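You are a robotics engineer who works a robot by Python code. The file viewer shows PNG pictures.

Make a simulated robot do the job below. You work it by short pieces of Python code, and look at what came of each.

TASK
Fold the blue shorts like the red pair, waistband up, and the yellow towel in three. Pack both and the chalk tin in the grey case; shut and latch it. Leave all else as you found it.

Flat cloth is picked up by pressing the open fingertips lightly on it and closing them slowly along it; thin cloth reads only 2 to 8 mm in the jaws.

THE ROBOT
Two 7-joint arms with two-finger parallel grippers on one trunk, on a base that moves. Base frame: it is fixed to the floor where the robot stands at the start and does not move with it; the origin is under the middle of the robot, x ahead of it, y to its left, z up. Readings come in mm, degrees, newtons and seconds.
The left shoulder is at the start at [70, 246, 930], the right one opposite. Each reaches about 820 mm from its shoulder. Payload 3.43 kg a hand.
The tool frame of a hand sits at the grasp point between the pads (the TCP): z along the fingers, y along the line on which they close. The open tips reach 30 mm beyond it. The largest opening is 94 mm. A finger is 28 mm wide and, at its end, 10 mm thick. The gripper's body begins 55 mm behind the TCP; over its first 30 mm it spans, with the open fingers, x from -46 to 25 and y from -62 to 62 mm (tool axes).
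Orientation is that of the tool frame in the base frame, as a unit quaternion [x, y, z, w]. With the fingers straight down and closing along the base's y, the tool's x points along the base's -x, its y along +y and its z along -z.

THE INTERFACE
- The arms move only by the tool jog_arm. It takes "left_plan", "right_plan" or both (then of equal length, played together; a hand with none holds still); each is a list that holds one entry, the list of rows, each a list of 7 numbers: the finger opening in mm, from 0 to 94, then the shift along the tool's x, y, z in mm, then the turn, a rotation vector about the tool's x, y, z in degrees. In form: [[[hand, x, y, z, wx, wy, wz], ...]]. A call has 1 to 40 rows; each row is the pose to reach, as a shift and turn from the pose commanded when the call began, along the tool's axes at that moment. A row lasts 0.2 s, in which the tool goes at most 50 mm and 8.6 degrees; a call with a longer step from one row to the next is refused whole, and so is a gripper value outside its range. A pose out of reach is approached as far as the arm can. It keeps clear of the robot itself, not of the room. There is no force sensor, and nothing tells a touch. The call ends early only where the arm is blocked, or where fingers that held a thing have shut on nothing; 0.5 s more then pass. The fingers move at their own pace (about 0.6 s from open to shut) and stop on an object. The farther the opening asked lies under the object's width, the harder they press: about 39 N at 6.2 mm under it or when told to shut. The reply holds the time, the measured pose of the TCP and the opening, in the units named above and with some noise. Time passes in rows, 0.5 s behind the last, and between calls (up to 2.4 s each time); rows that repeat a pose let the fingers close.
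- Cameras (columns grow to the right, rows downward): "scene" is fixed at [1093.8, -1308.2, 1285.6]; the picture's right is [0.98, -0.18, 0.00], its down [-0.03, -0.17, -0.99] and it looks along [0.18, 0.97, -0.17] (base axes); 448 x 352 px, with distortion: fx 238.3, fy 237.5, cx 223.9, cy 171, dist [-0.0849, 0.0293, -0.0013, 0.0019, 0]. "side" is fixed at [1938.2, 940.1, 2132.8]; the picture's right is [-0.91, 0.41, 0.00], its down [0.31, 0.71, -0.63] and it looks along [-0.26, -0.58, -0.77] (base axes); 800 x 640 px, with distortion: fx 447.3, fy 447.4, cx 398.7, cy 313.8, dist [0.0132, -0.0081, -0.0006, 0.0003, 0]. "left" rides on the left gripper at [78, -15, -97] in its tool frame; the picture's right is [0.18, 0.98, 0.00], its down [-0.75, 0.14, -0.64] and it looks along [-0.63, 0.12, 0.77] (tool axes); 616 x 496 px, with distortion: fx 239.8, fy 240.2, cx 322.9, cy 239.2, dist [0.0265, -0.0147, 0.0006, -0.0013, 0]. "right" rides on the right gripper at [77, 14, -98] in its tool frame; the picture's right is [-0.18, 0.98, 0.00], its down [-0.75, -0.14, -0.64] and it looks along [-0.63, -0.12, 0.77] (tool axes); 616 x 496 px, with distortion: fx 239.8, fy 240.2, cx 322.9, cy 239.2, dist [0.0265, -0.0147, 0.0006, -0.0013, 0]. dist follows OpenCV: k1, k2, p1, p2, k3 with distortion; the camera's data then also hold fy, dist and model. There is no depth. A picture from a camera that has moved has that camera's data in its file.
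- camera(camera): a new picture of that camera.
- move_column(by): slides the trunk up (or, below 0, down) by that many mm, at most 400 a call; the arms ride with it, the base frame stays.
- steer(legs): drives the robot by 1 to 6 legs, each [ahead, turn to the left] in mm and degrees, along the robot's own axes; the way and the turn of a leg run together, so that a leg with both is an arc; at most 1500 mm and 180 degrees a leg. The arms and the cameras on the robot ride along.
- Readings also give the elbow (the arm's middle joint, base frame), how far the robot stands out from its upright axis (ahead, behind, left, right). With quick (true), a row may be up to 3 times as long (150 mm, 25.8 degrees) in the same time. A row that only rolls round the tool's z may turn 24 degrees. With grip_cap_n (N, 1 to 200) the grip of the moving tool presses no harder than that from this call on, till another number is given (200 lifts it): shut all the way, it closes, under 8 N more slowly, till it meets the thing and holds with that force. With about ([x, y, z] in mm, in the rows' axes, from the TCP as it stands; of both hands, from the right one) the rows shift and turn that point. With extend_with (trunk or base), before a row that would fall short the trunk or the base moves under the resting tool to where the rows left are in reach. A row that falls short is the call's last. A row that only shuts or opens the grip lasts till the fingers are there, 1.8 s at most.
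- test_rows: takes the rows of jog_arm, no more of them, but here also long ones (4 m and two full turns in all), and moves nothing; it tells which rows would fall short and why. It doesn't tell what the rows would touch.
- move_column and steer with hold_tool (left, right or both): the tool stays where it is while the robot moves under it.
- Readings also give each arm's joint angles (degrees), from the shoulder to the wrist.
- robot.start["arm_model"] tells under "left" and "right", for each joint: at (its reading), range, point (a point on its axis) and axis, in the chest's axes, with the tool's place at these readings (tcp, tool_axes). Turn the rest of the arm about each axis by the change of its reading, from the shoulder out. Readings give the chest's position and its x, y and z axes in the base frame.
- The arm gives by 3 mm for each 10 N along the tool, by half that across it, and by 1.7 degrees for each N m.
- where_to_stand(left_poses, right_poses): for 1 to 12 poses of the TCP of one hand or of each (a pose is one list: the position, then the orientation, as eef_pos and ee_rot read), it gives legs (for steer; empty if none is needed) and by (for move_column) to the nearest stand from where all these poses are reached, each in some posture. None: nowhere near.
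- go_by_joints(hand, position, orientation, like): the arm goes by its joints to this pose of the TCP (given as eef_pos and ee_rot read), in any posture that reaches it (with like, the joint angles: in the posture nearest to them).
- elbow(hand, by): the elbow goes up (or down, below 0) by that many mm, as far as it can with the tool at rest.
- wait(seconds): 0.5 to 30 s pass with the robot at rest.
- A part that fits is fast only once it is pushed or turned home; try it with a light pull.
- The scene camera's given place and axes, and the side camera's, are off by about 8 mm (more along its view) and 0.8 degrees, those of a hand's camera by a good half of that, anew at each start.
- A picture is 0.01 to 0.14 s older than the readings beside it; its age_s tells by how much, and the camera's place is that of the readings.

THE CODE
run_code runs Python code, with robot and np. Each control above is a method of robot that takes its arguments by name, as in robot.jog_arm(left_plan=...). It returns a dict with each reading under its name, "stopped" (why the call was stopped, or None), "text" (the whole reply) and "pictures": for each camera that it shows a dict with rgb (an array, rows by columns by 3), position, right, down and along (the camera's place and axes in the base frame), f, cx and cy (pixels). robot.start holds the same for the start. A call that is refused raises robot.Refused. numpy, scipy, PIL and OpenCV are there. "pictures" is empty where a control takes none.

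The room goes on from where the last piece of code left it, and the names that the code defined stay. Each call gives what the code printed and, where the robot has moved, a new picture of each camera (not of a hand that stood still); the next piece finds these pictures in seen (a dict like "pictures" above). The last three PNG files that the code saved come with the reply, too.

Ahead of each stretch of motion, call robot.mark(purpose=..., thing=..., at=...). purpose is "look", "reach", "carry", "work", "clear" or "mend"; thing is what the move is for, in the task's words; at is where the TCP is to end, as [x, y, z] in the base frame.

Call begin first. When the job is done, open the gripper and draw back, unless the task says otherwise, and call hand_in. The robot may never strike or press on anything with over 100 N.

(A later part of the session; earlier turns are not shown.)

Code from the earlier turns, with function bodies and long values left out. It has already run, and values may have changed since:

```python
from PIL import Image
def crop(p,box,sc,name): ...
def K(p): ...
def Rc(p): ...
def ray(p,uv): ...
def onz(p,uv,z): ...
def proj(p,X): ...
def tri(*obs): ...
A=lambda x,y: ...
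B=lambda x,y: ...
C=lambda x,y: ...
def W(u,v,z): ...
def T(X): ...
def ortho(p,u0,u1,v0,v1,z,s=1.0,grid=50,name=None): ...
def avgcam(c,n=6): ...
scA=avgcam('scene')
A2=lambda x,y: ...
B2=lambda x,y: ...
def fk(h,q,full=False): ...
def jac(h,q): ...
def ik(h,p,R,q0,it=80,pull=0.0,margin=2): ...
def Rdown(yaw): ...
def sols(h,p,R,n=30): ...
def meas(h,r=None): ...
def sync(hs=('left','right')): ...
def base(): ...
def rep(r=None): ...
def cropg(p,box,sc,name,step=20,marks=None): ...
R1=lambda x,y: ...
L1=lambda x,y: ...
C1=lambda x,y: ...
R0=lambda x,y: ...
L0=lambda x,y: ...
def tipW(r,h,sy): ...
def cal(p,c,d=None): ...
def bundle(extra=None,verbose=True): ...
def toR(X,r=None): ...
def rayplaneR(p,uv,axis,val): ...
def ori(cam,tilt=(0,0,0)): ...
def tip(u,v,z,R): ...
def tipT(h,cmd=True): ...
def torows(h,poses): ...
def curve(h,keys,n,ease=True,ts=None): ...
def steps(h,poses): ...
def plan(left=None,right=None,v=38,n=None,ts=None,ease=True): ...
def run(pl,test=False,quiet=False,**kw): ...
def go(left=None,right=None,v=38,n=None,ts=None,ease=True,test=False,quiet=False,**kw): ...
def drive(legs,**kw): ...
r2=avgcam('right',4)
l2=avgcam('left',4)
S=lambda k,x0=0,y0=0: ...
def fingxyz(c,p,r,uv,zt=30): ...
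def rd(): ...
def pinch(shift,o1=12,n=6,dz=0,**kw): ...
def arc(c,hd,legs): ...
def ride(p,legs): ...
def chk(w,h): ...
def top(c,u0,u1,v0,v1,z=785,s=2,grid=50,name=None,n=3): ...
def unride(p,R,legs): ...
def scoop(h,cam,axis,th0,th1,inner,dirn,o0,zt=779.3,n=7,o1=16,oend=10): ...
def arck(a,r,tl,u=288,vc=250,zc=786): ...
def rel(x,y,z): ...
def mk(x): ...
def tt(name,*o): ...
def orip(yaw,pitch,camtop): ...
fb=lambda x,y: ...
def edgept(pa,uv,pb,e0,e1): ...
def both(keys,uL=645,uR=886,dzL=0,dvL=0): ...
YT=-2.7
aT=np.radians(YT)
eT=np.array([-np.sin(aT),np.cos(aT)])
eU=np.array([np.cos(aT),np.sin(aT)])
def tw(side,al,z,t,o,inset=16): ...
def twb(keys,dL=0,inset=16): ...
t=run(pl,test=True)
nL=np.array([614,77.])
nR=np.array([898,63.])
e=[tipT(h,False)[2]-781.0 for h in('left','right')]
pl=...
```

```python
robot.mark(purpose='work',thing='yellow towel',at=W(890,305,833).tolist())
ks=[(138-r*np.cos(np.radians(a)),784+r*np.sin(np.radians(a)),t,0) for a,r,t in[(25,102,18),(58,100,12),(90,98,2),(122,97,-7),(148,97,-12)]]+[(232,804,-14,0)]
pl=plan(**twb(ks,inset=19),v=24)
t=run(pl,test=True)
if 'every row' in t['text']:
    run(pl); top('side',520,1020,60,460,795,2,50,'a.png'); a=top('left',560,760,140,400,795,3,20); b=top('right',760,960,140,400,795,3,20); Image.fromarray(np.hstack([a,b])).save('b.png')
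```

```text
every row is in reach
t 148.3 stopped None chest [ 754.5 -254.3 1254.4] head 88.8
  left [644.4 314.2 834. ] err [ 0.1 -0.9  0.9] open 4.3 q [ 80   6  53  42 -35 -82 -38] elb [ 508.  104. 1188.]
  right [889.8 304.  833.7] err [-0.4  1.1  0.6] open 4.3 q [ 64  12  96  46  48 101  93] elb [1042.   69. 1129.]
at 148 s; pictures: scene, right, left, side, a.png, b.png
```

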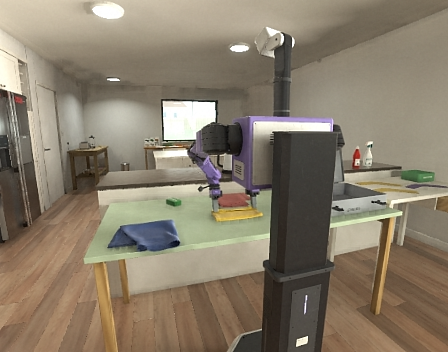

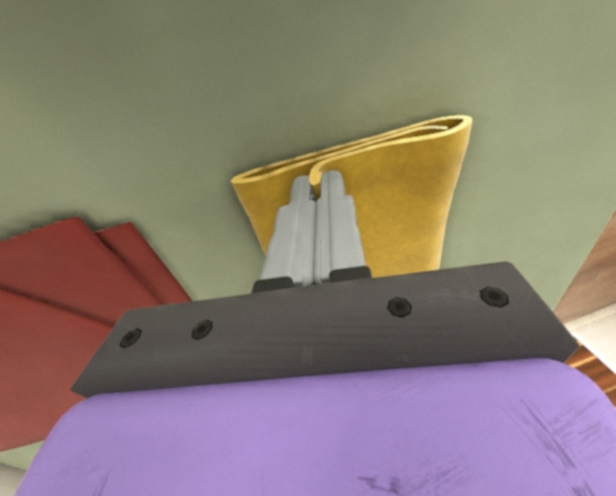

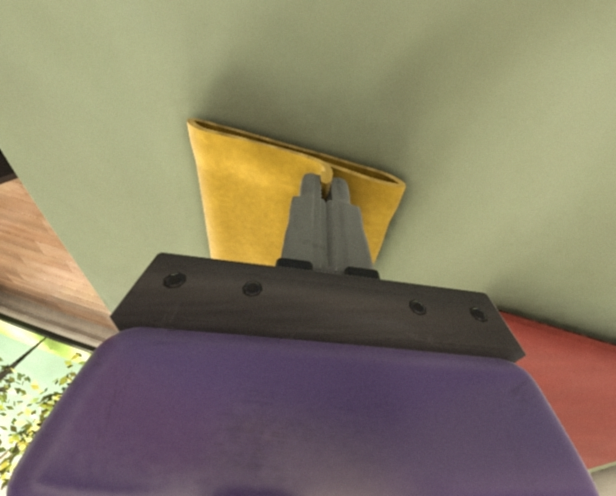

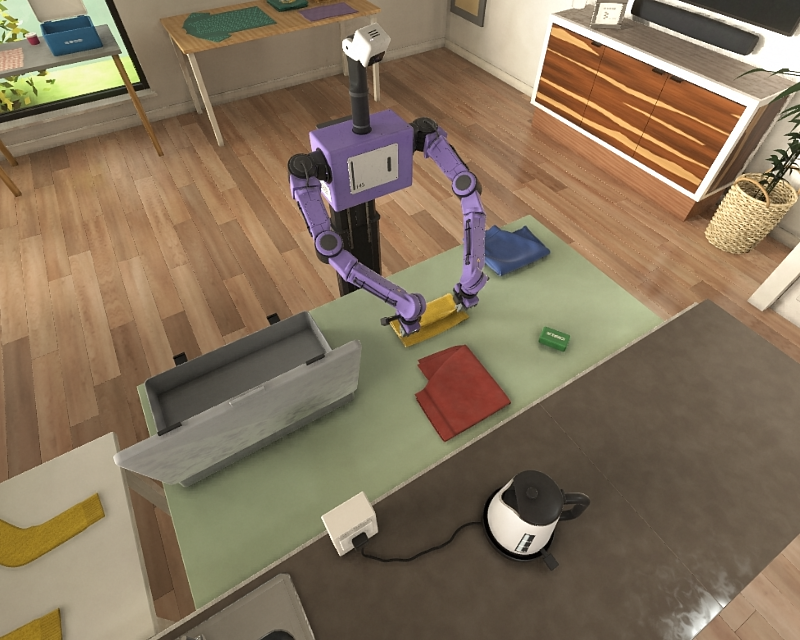

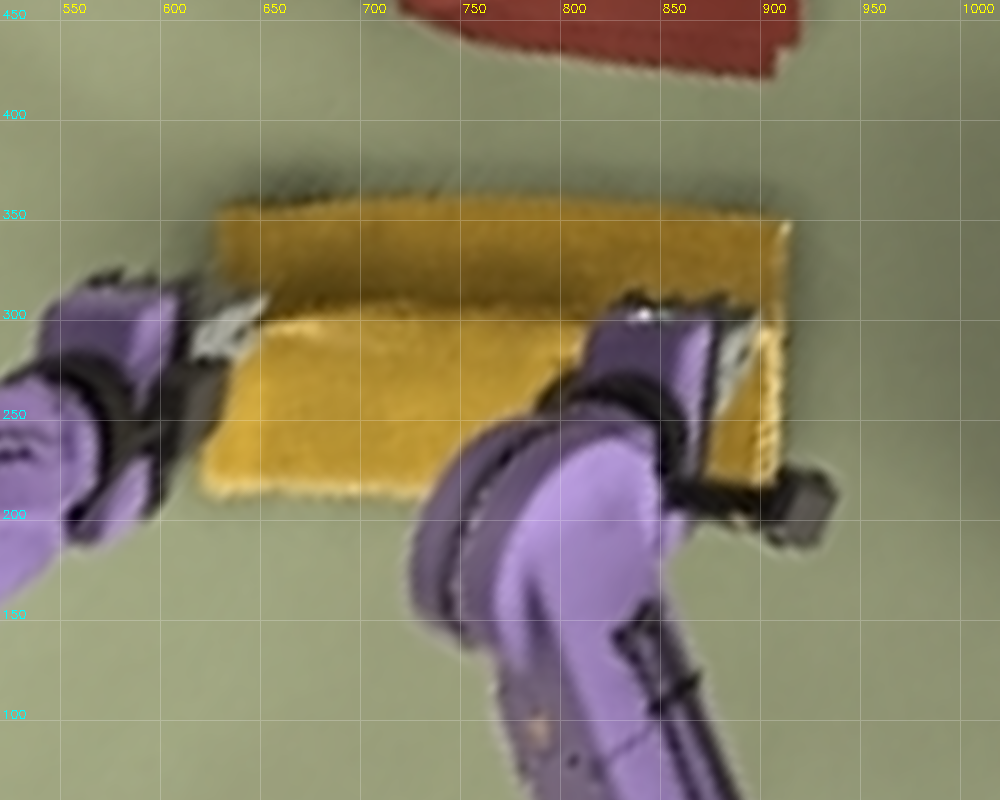

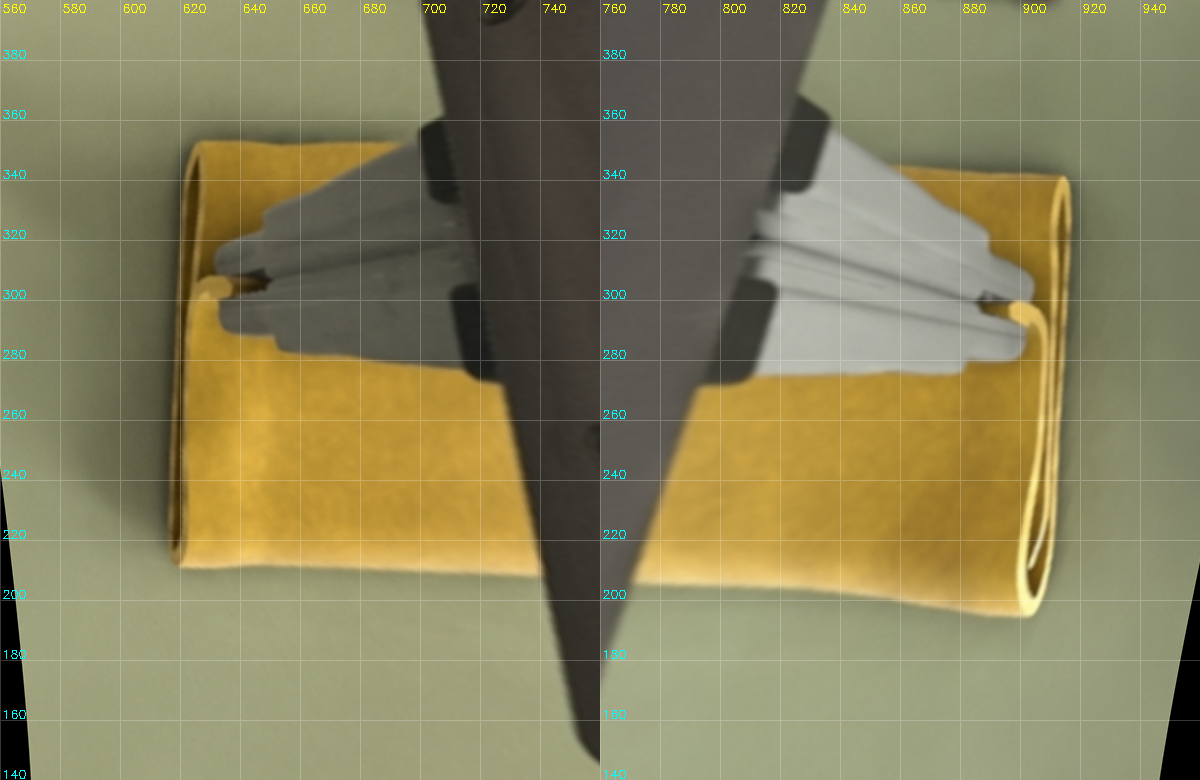

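```python
robot.mark(purpose='work',thing='yellow towel',at=W(890,312,830).tolist())
go(left=[tw('left',235,801,-14,0,19)],right=[tw('right',240,801,-14,0,19)],n=2,quiet=True)
robot.mark(purpose='clear',thing='yellow towel',at=W(890,330,920).tolist())
pl=plan(**twb([(240,804,-14,24),(260,820,-9,28),(262,890,0,44)],dL=-3,inset=19),ts=[2,4.5,8],n=8,ease=False)
t=run(pl,test=True)
if 'every row' in t['text']:
    run(pl); top('side',520,1020,60,460,795,2,50,'a.png'); a=top('left',560,800,140,400,795,3,20); b=top('right',720,960,140,400,795,3,20); Image.fromarray(np.hstack([a,b])).save('b.png')
```

```text
every row is in reach
t 151.7 stopped None chest [ 754.3 -253.6 1255.3] head 88.8
  left [645.2 335.  920.7] err [0.  0.2 0.7] open 44.1 q [ 97  16  50  68 -48 -70 -29] elb [ 459.  107. 1273.]
  right [890.4 326.9 921.2] err [-0.9  1.3  1.2] open 44.1 q [ 69  24  99  70  40 100 106] elb [1099.   67. 1159.]
at 152 s; pictures: scene, right, left, side, a.png, b.png
```

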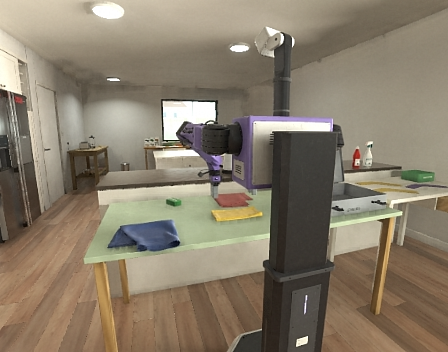

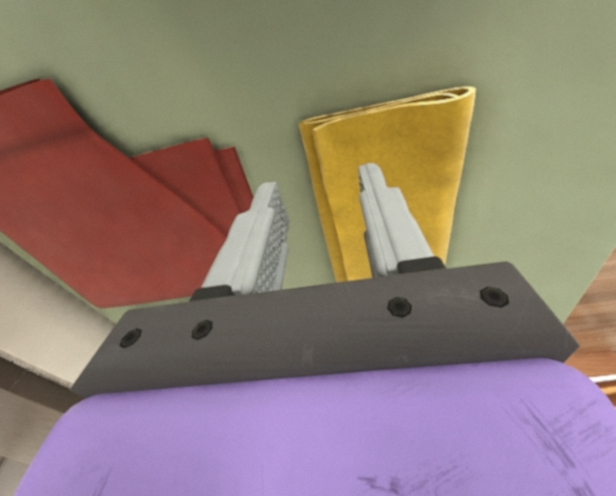

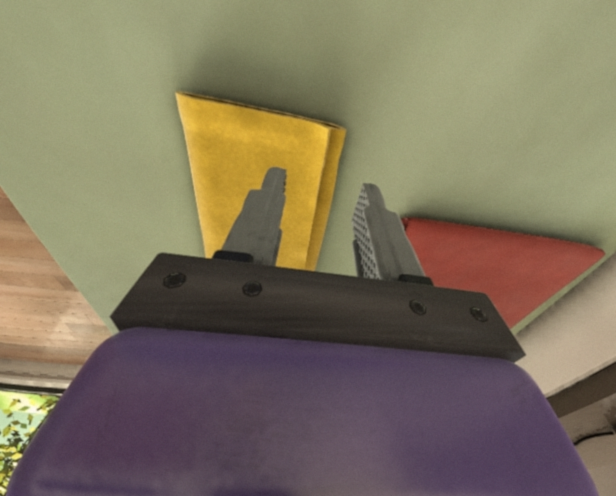

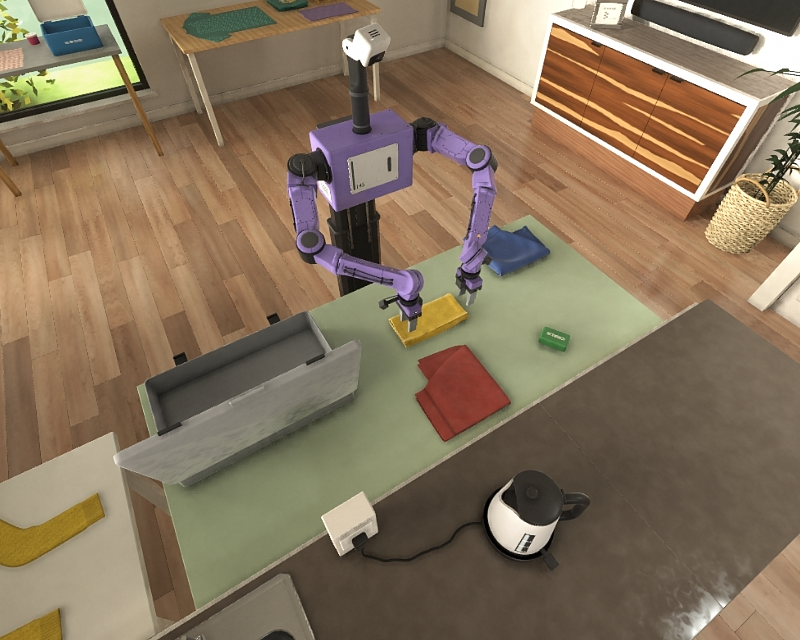

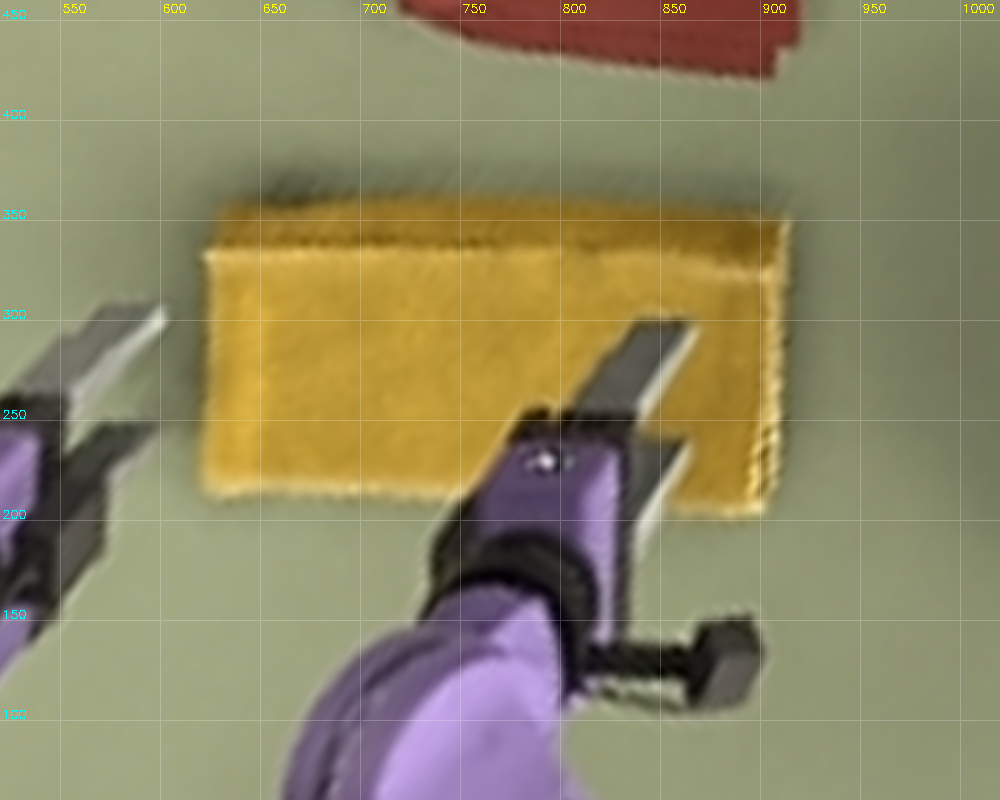

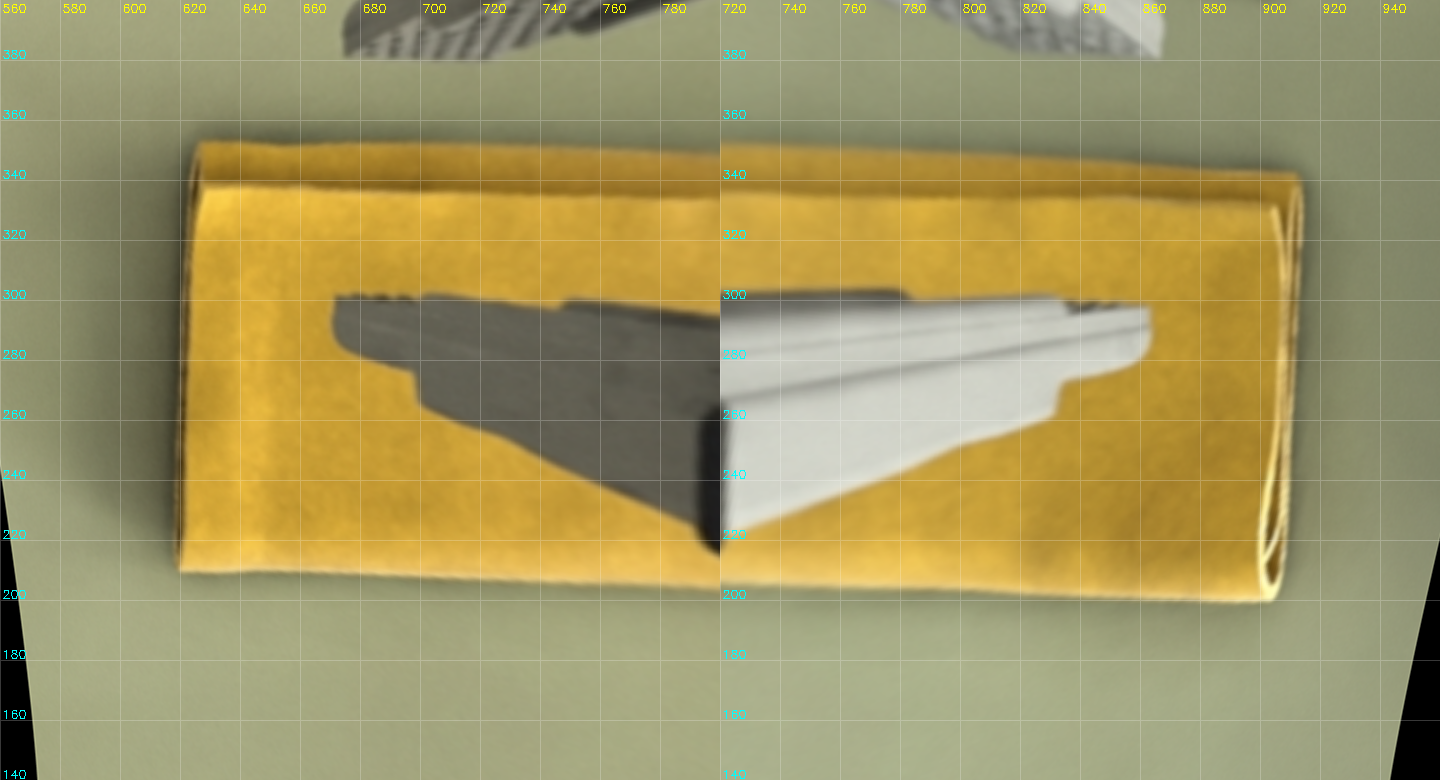

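```python
sdK=avgcam('side',10); sdKc=cal(sdK,'side'); scKc=cal(scA,'scene')
ortho(sdKc,1100,1820,-60,560,882,1.8,50,'a.png'); ortho(sdKc,1100,1820,-60,560,783,1.8,50,'b.png')
r2c=cal(r2,'right'); l2c=cal(l2,'left')
ims=[]
for z in(812,):
    ims=[ortho(p,330,510,530,700,z,2.8,20) for p in(r2c,l2c,sdKc)]
Image.fromarray(np.hstack(ims)).save('c.png')
print('hinge/back-left rim',T(onz(scKc,C(850,270),882)),'back-right',T(onz(scKc,C(1097,250),882)),'back-left foot',T(onz(scKc,C(848,327),780)),'front-left foot',T(onz(scKc,C(982,394),780)))
```

```text
hinge/back-left rim [1177.8  451.   882. ] back-right [1728.2  436.1  882. ] back-left foot [1171.3  438.4  780. ] front-left foot [1183.1   84.8  780. ]
at 152 s; pictures: a.png, b.png, c.png
```

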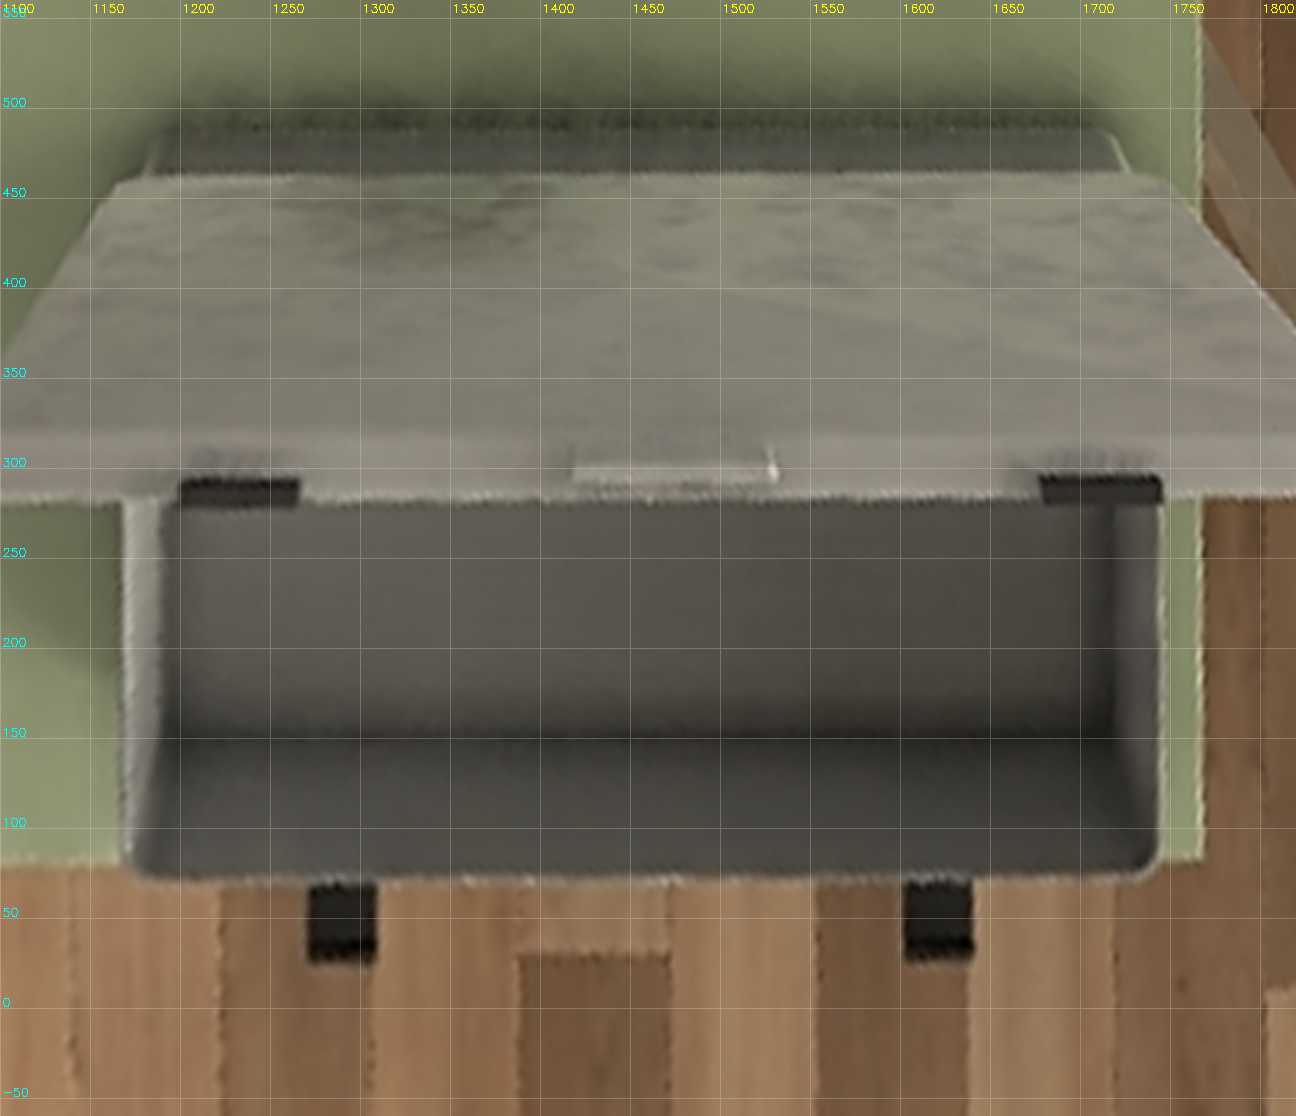

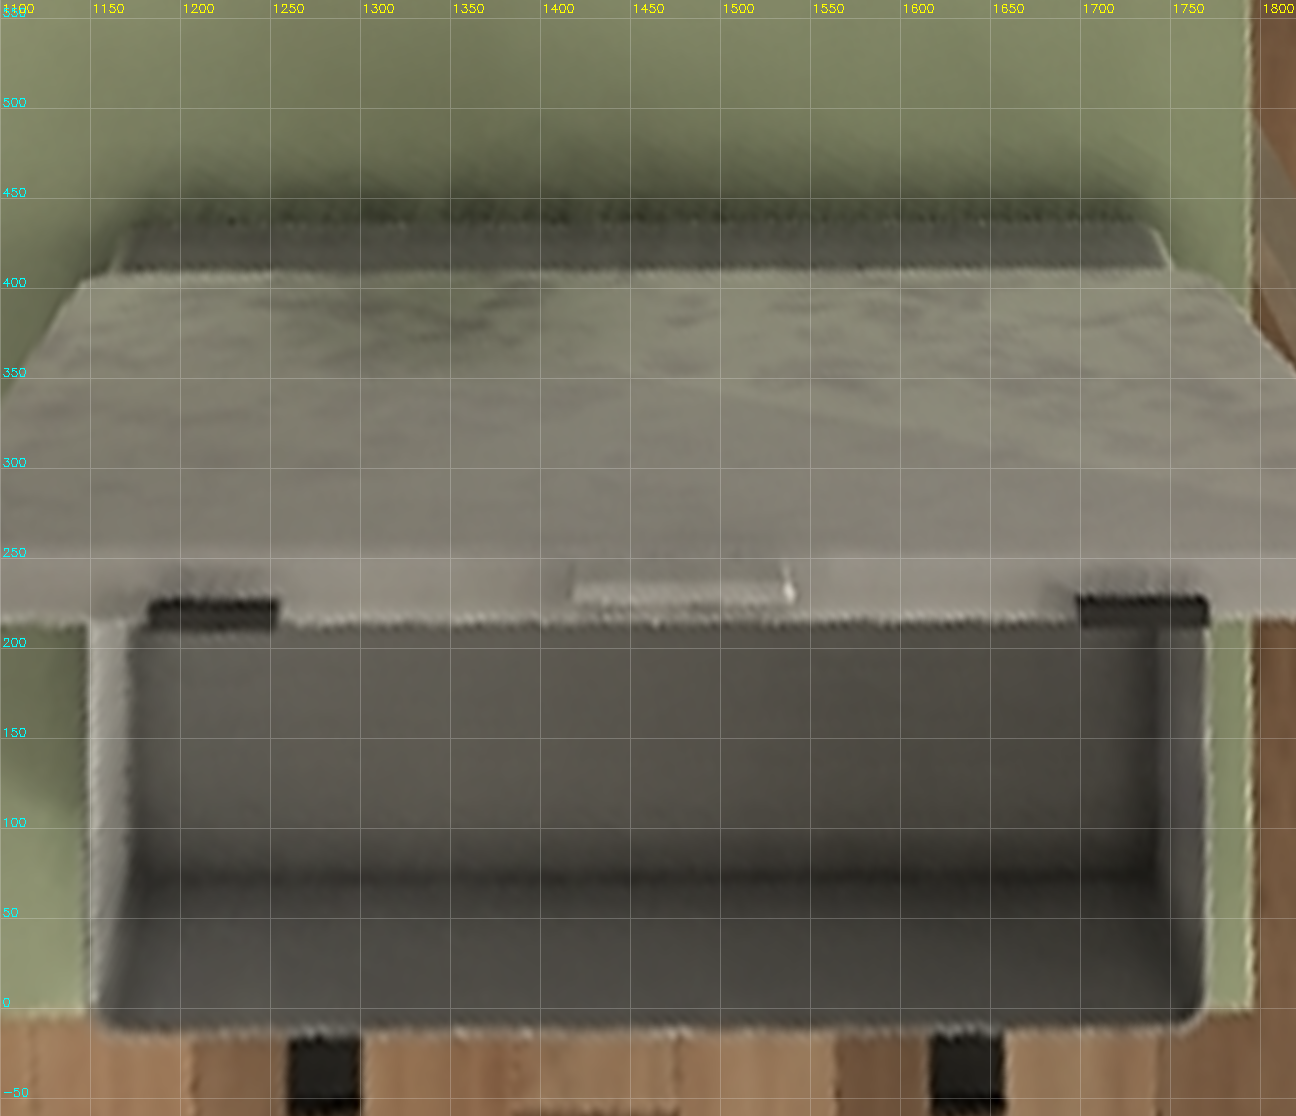

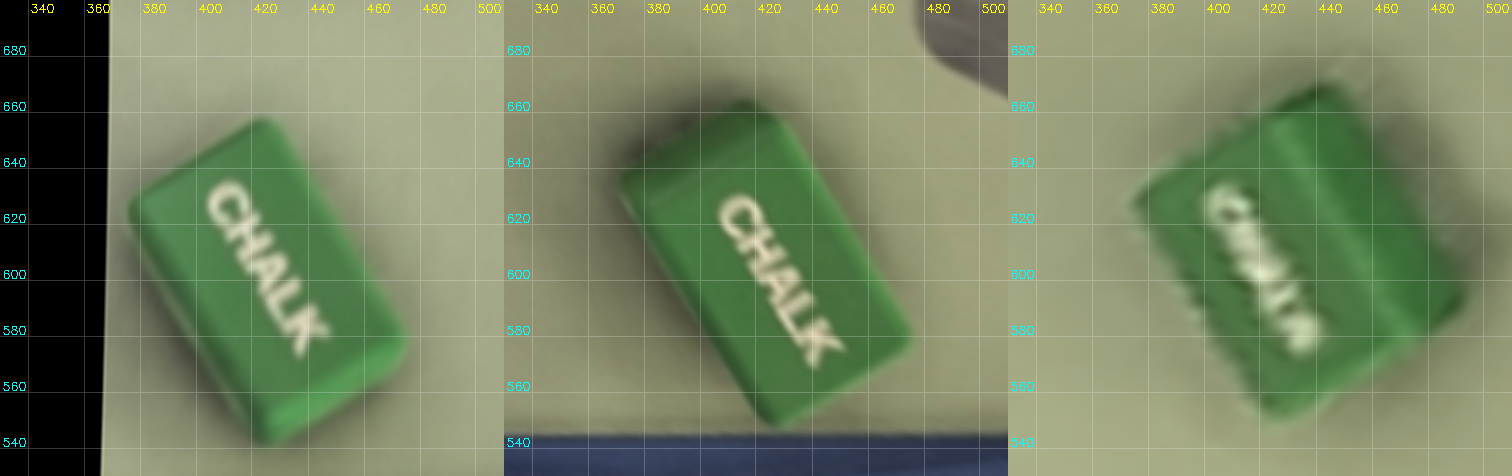

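```python
c,hd=base()
L=[[0,176-hd],[150,0],[105,-64]]; print(arc(c,hd,L))
RsL=ori(180,(-6,0,0)); RsR=ori(0,(-6,0,0))
pL,RL_=unride((148,222,915),RsL,L); pR,RR_=unride((345,222,915),RsR,L); print(pL,pR)
robot.mark(purpose='reach',thing='blue shorts',at=W(345,225,945).tolist())
pl=plan(left=[(pL,RL_,72)],right=[(pR,RR_,72)],v=40)
t=run(pl,test=True)
if 'every row' in t['text']:
    run(pl,quiet=True); drive([[float(a),float(b)] for a,b in L])
    lS=cal(avgcam('left',3),'left'); rSS=cal(avgcam('right',3),'right')
    a=ortho(lS,40,440,-40,320,800,2,20); b=ortho(rSS,40,440,-40,320,800,2,20); Image.fromarray(np.hstack([a,b])).save('a.png')
```

```text
(array([ 524.1, -184.5]), np.float64(111.99999999999999))
[569.1 268.4 915. ] [750.2 190.7 915. ]
every row is in reach
t 162.2 stopped None chest [ 526.5 -178.7 1254.3] head 109.1
  left [171.6 249.4 945.1] err [0. 0. 0.] open 72.9 q [105  32  49  89 -50 -75 -45] elb [  59.    0. 1302.]
  right [367.  240.7 945.1] err [0. 0. 0.] open 73.3 q [ 64  16 100  90  34 112 146] elb [ 703.  231. 1134.]
at 162 s; pictures: scene, right, left, side, a.png
```

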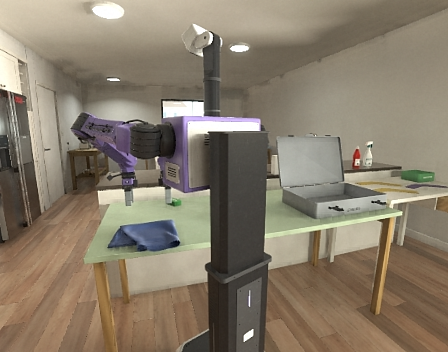

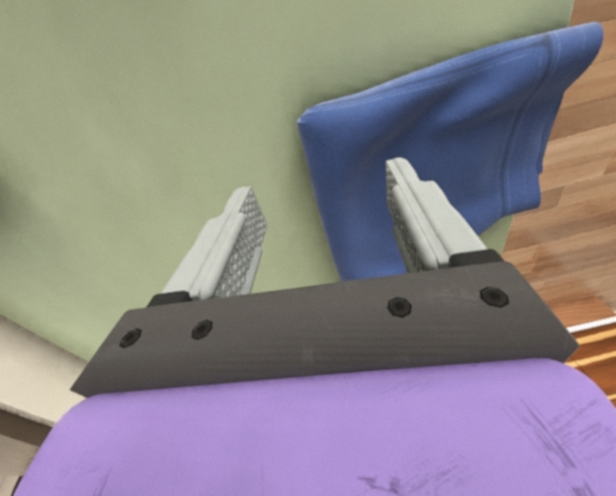

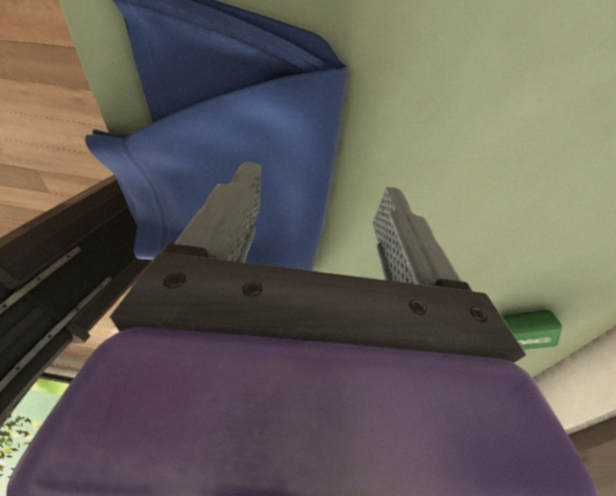

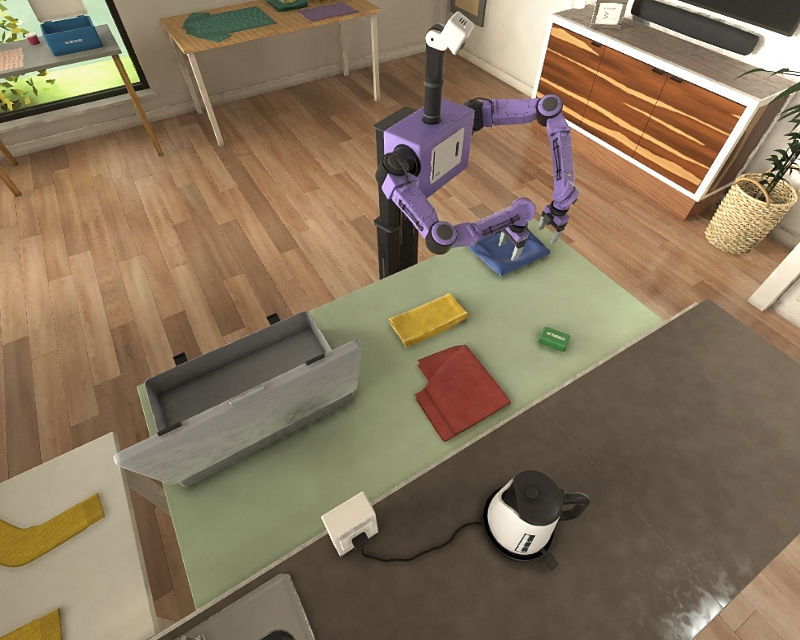

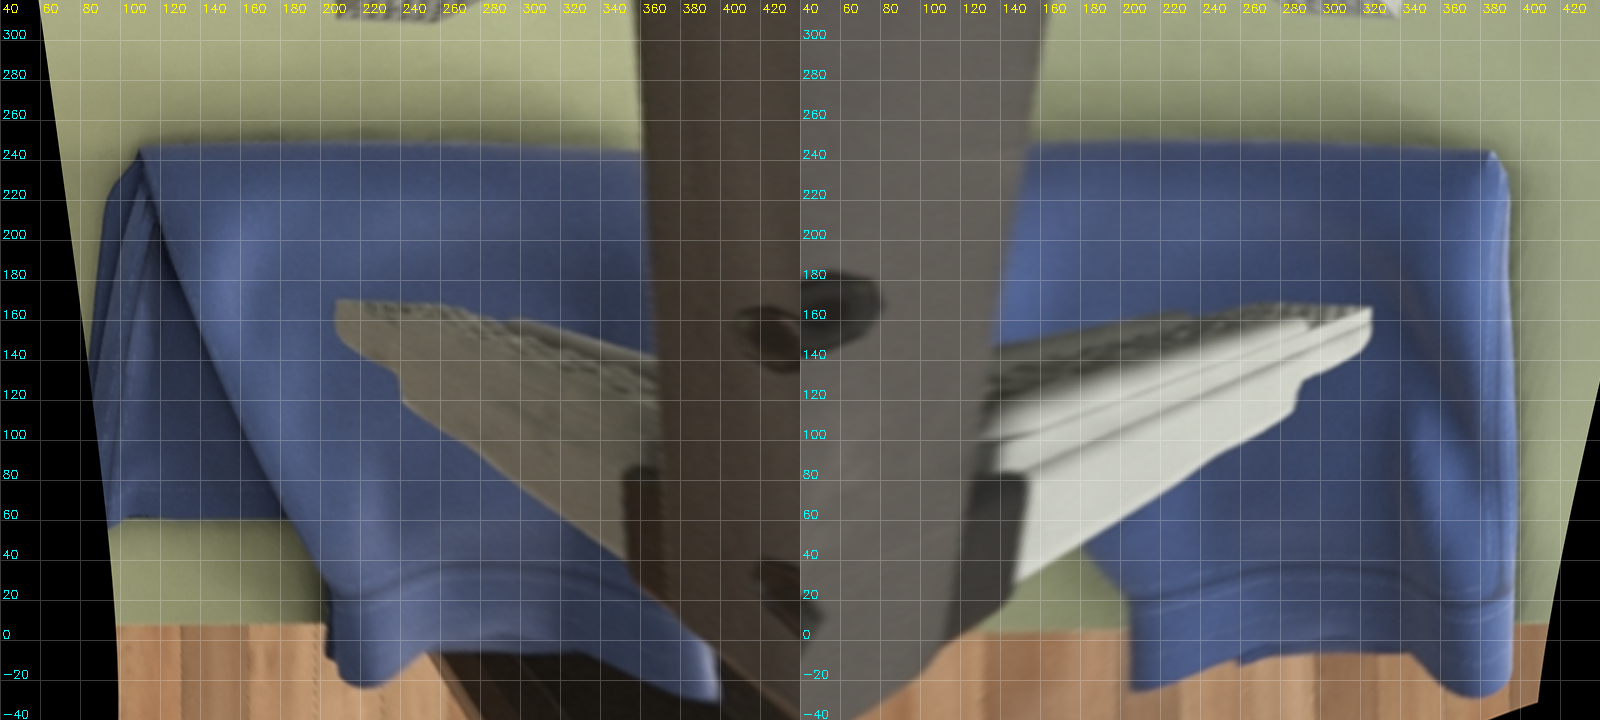

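```python
rep()
RsL=ori(180,(-10,0,0)); RsR=ori(0,(-10,0,0))
robot.mark(purpose='reach',thing='blue shorts',at=W(343,228,818).tolist())
pl=plan(left=[((160,226,850),RsL,68),((158,224,808),RsL,68),((158,224,788),RsL,68)],right=[((346,225,850),RsR,68),((343,223,808),RsR,68),((343,223,788),RsR,68)],ts=[2.5,4.5,6.5],n=9)
t=run(pl,test=True)
if 'every row' in t['text']:
    run(pl); print([tipT(h,False) for h in('left','right')])
```

```text
t 162.2 stopped None chest [ 526.5 -178.7 1254.3] head 109.1
  left [171.6 249.4 945.1] err [0. 0. 0.] open 72.9 q [105  32  49  89 -50 -75 -45] elb [  59.    0. 1302.]
  right [367.  240.7 945.1] err [0. 0. 0.] open 73.3 q [ 64  16 100  90  34 112 146] elb [ 703.  231. 1134.]
every row is in reach
t 164.4 stopped None chest [ 526.5 -179.5 1253.2] head 109.1
  left [157.8 228.7 818.1] err [-0.2 -0.5  0.6] open 67.1 q [ 89  27  46  75 -54 -66 -50] elb [  79.   23. 1228.]
  right [343.1 227.7 817.9] err [ 0.1 -0.5  0.4] open 67.1 q [ 53   6  98  68  35  98 141] elb [ 662.  190. 1082.]
[array([157.8, 223.5, 788.5]), array([343.1, 222.5, 788.3])]
at 165 s; pictures: scene, right, left, side
```

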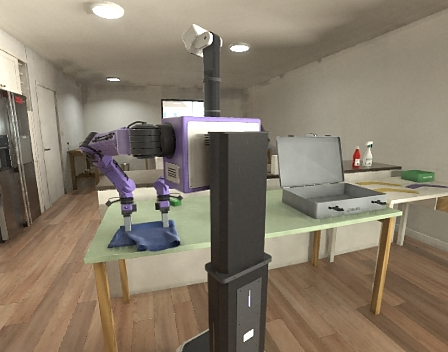

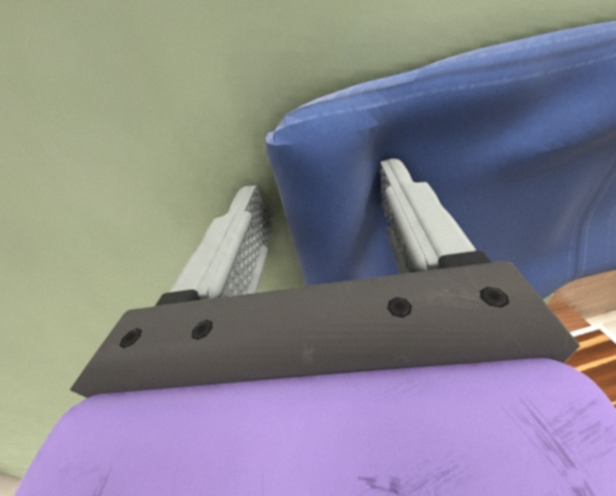

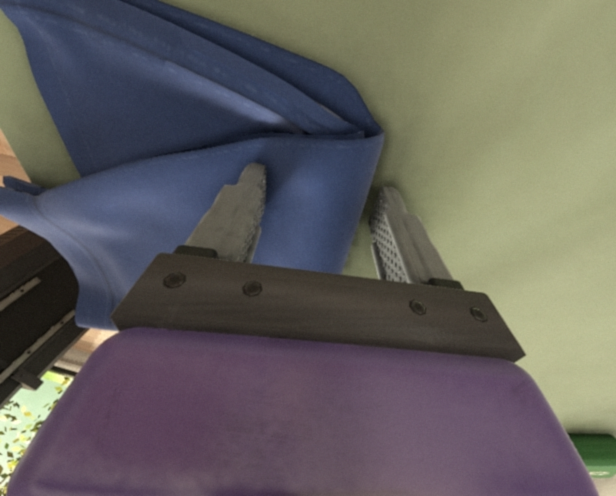

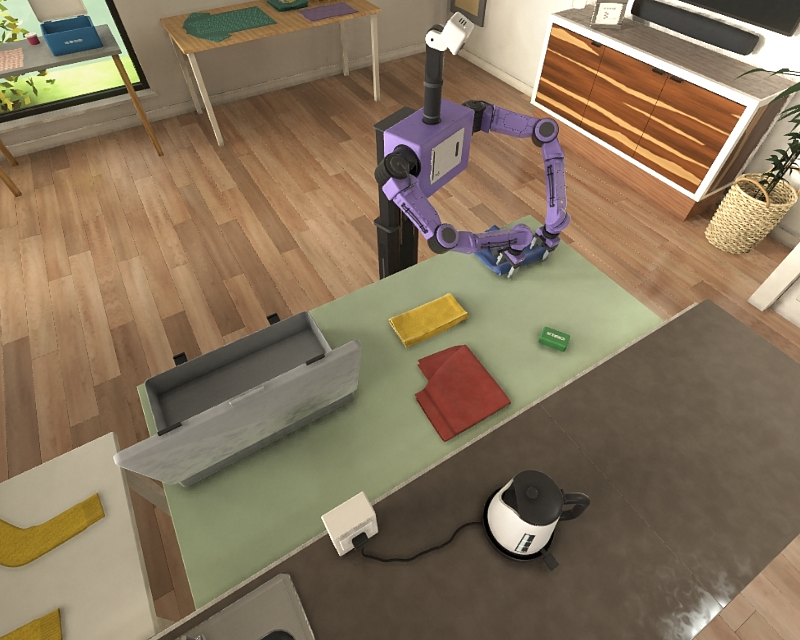

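```python
robot.mark(purpose='work',thing='blue shorts',at=W(343,206,815).tolist())
pl={'left':scoop('left',180,(-1,0,0),10,20,(158,190.5),(0,1),68,zt=782.2,n=8,o1=24,oend=18),
    'right':scoop('right',0,(-1,0,0),10,20,(343,189.5),(0,1),68,zt=782.2,n=8,o1=24,oend=18)}
t=run(pl,test=True)
if 'every row' in t['text']: run(pl)
```

```text
every row is in reach
t 167.6 stopped None chest [ 527.8 -180.4 1253.3] head 109.1
  left [159.4 210.6 818.4] err [1.4 1.4 4.9] open 9.4 q [ 87  23  46  70 -44 -77 -51] elb [  92.   33. 1219.]
  right [342.9 208.1 818. ] err [-0.1 -0.1  4.5] open 9.8 q [ 52   5 100  64  42 100 134] elb [ 657.  185. 1077.]
at 168 s; pictures: scene, right, left, side
```

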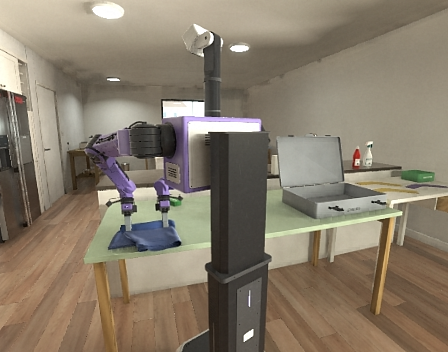

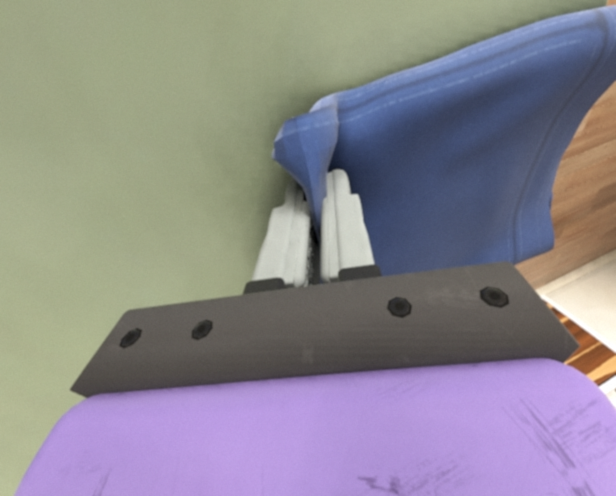

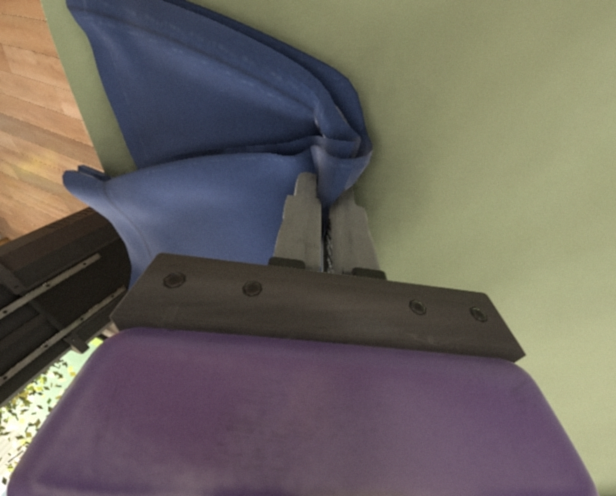

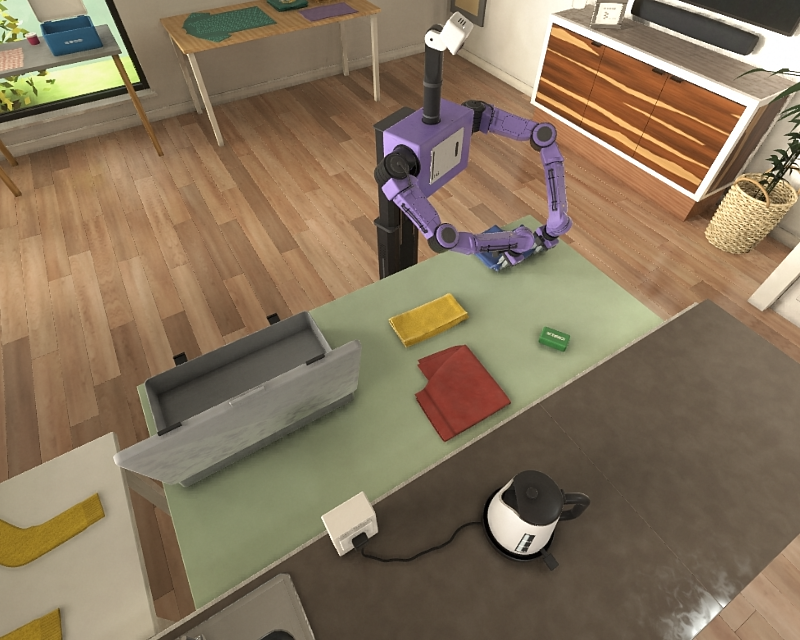

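```python
c,hd=base(); yw=hd-90
def sq(x,y,z,t,side,yw=yw):
    a=np.radians(yw); return (rel(x,y,z),ori((180 if side=='left' else 0)+yw,(t*np.cos(a),t*np.sin(a),0)),0)
robot.mark(purpose='carry',thing='blue shorts',at=W(*rel(460,-92,1195)).tolist())
kl=[((158,200,850),ori(180,(-14,0,0)),0),((162,195,960),ori(180,(-4,0,0)),0),((195,200,1075),ori(184,(3,0,0)),0),sq(460,93,1165,8,'left')]
kr=[((343,199,850),ori(0,(-14,0,0)),0),((347,194,960),ori(0,(-4,0,0)),0),((379,213,1075),ori(4,(3,0,0)),0),sq(460,-92,1165,8,'right')]
pl=plan(left=kl,right=kr,ts=[2.5,6,10,15],n=17)
print(steps('left',pl['left']),[round(float(np.linalg.norm((a[0]+30*a[1][:,2])-(b[0]+30*b[1][:,2])))) for a,b in zip(pl['left'],pl['right'])])
t=run(pl,test=True)
if 'every row' in t['text']:
    run(pl); cropg(avgcam('side',3),(400,120,600,320),5,'a.png',0); cropg(avgcam('scene',3),(90,100,260,240),7,'b.png',0)
```

```text
(np.float64(34.09736871737634), np.float64(3.287110931816076)) [185, 185, 185, 185, 185, 185, 185, 185, 185, 185, 184, 184, 184, 184, 184, 185, 185]
every row is in reach
t 171.4 stopped None chest [ 526.5 -179.  1253.4] head 109.1
  left [ 291.   219.2 1194.7] err [-0.  -0.9 -0. ] open 8.2 q [142  29  55 110 -31 -84  -4] elb [  99.  -67. 1452.]
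  right [ 465.3  279.6 1193.9] err [-0.6 -0.9 -0.8] open 9.0 q [ 97  36 104 110  47 129 117] elb [ 797.  250. 1289.]
at 175 s; pictures: scene, right, left, side, a.png, b.png
```

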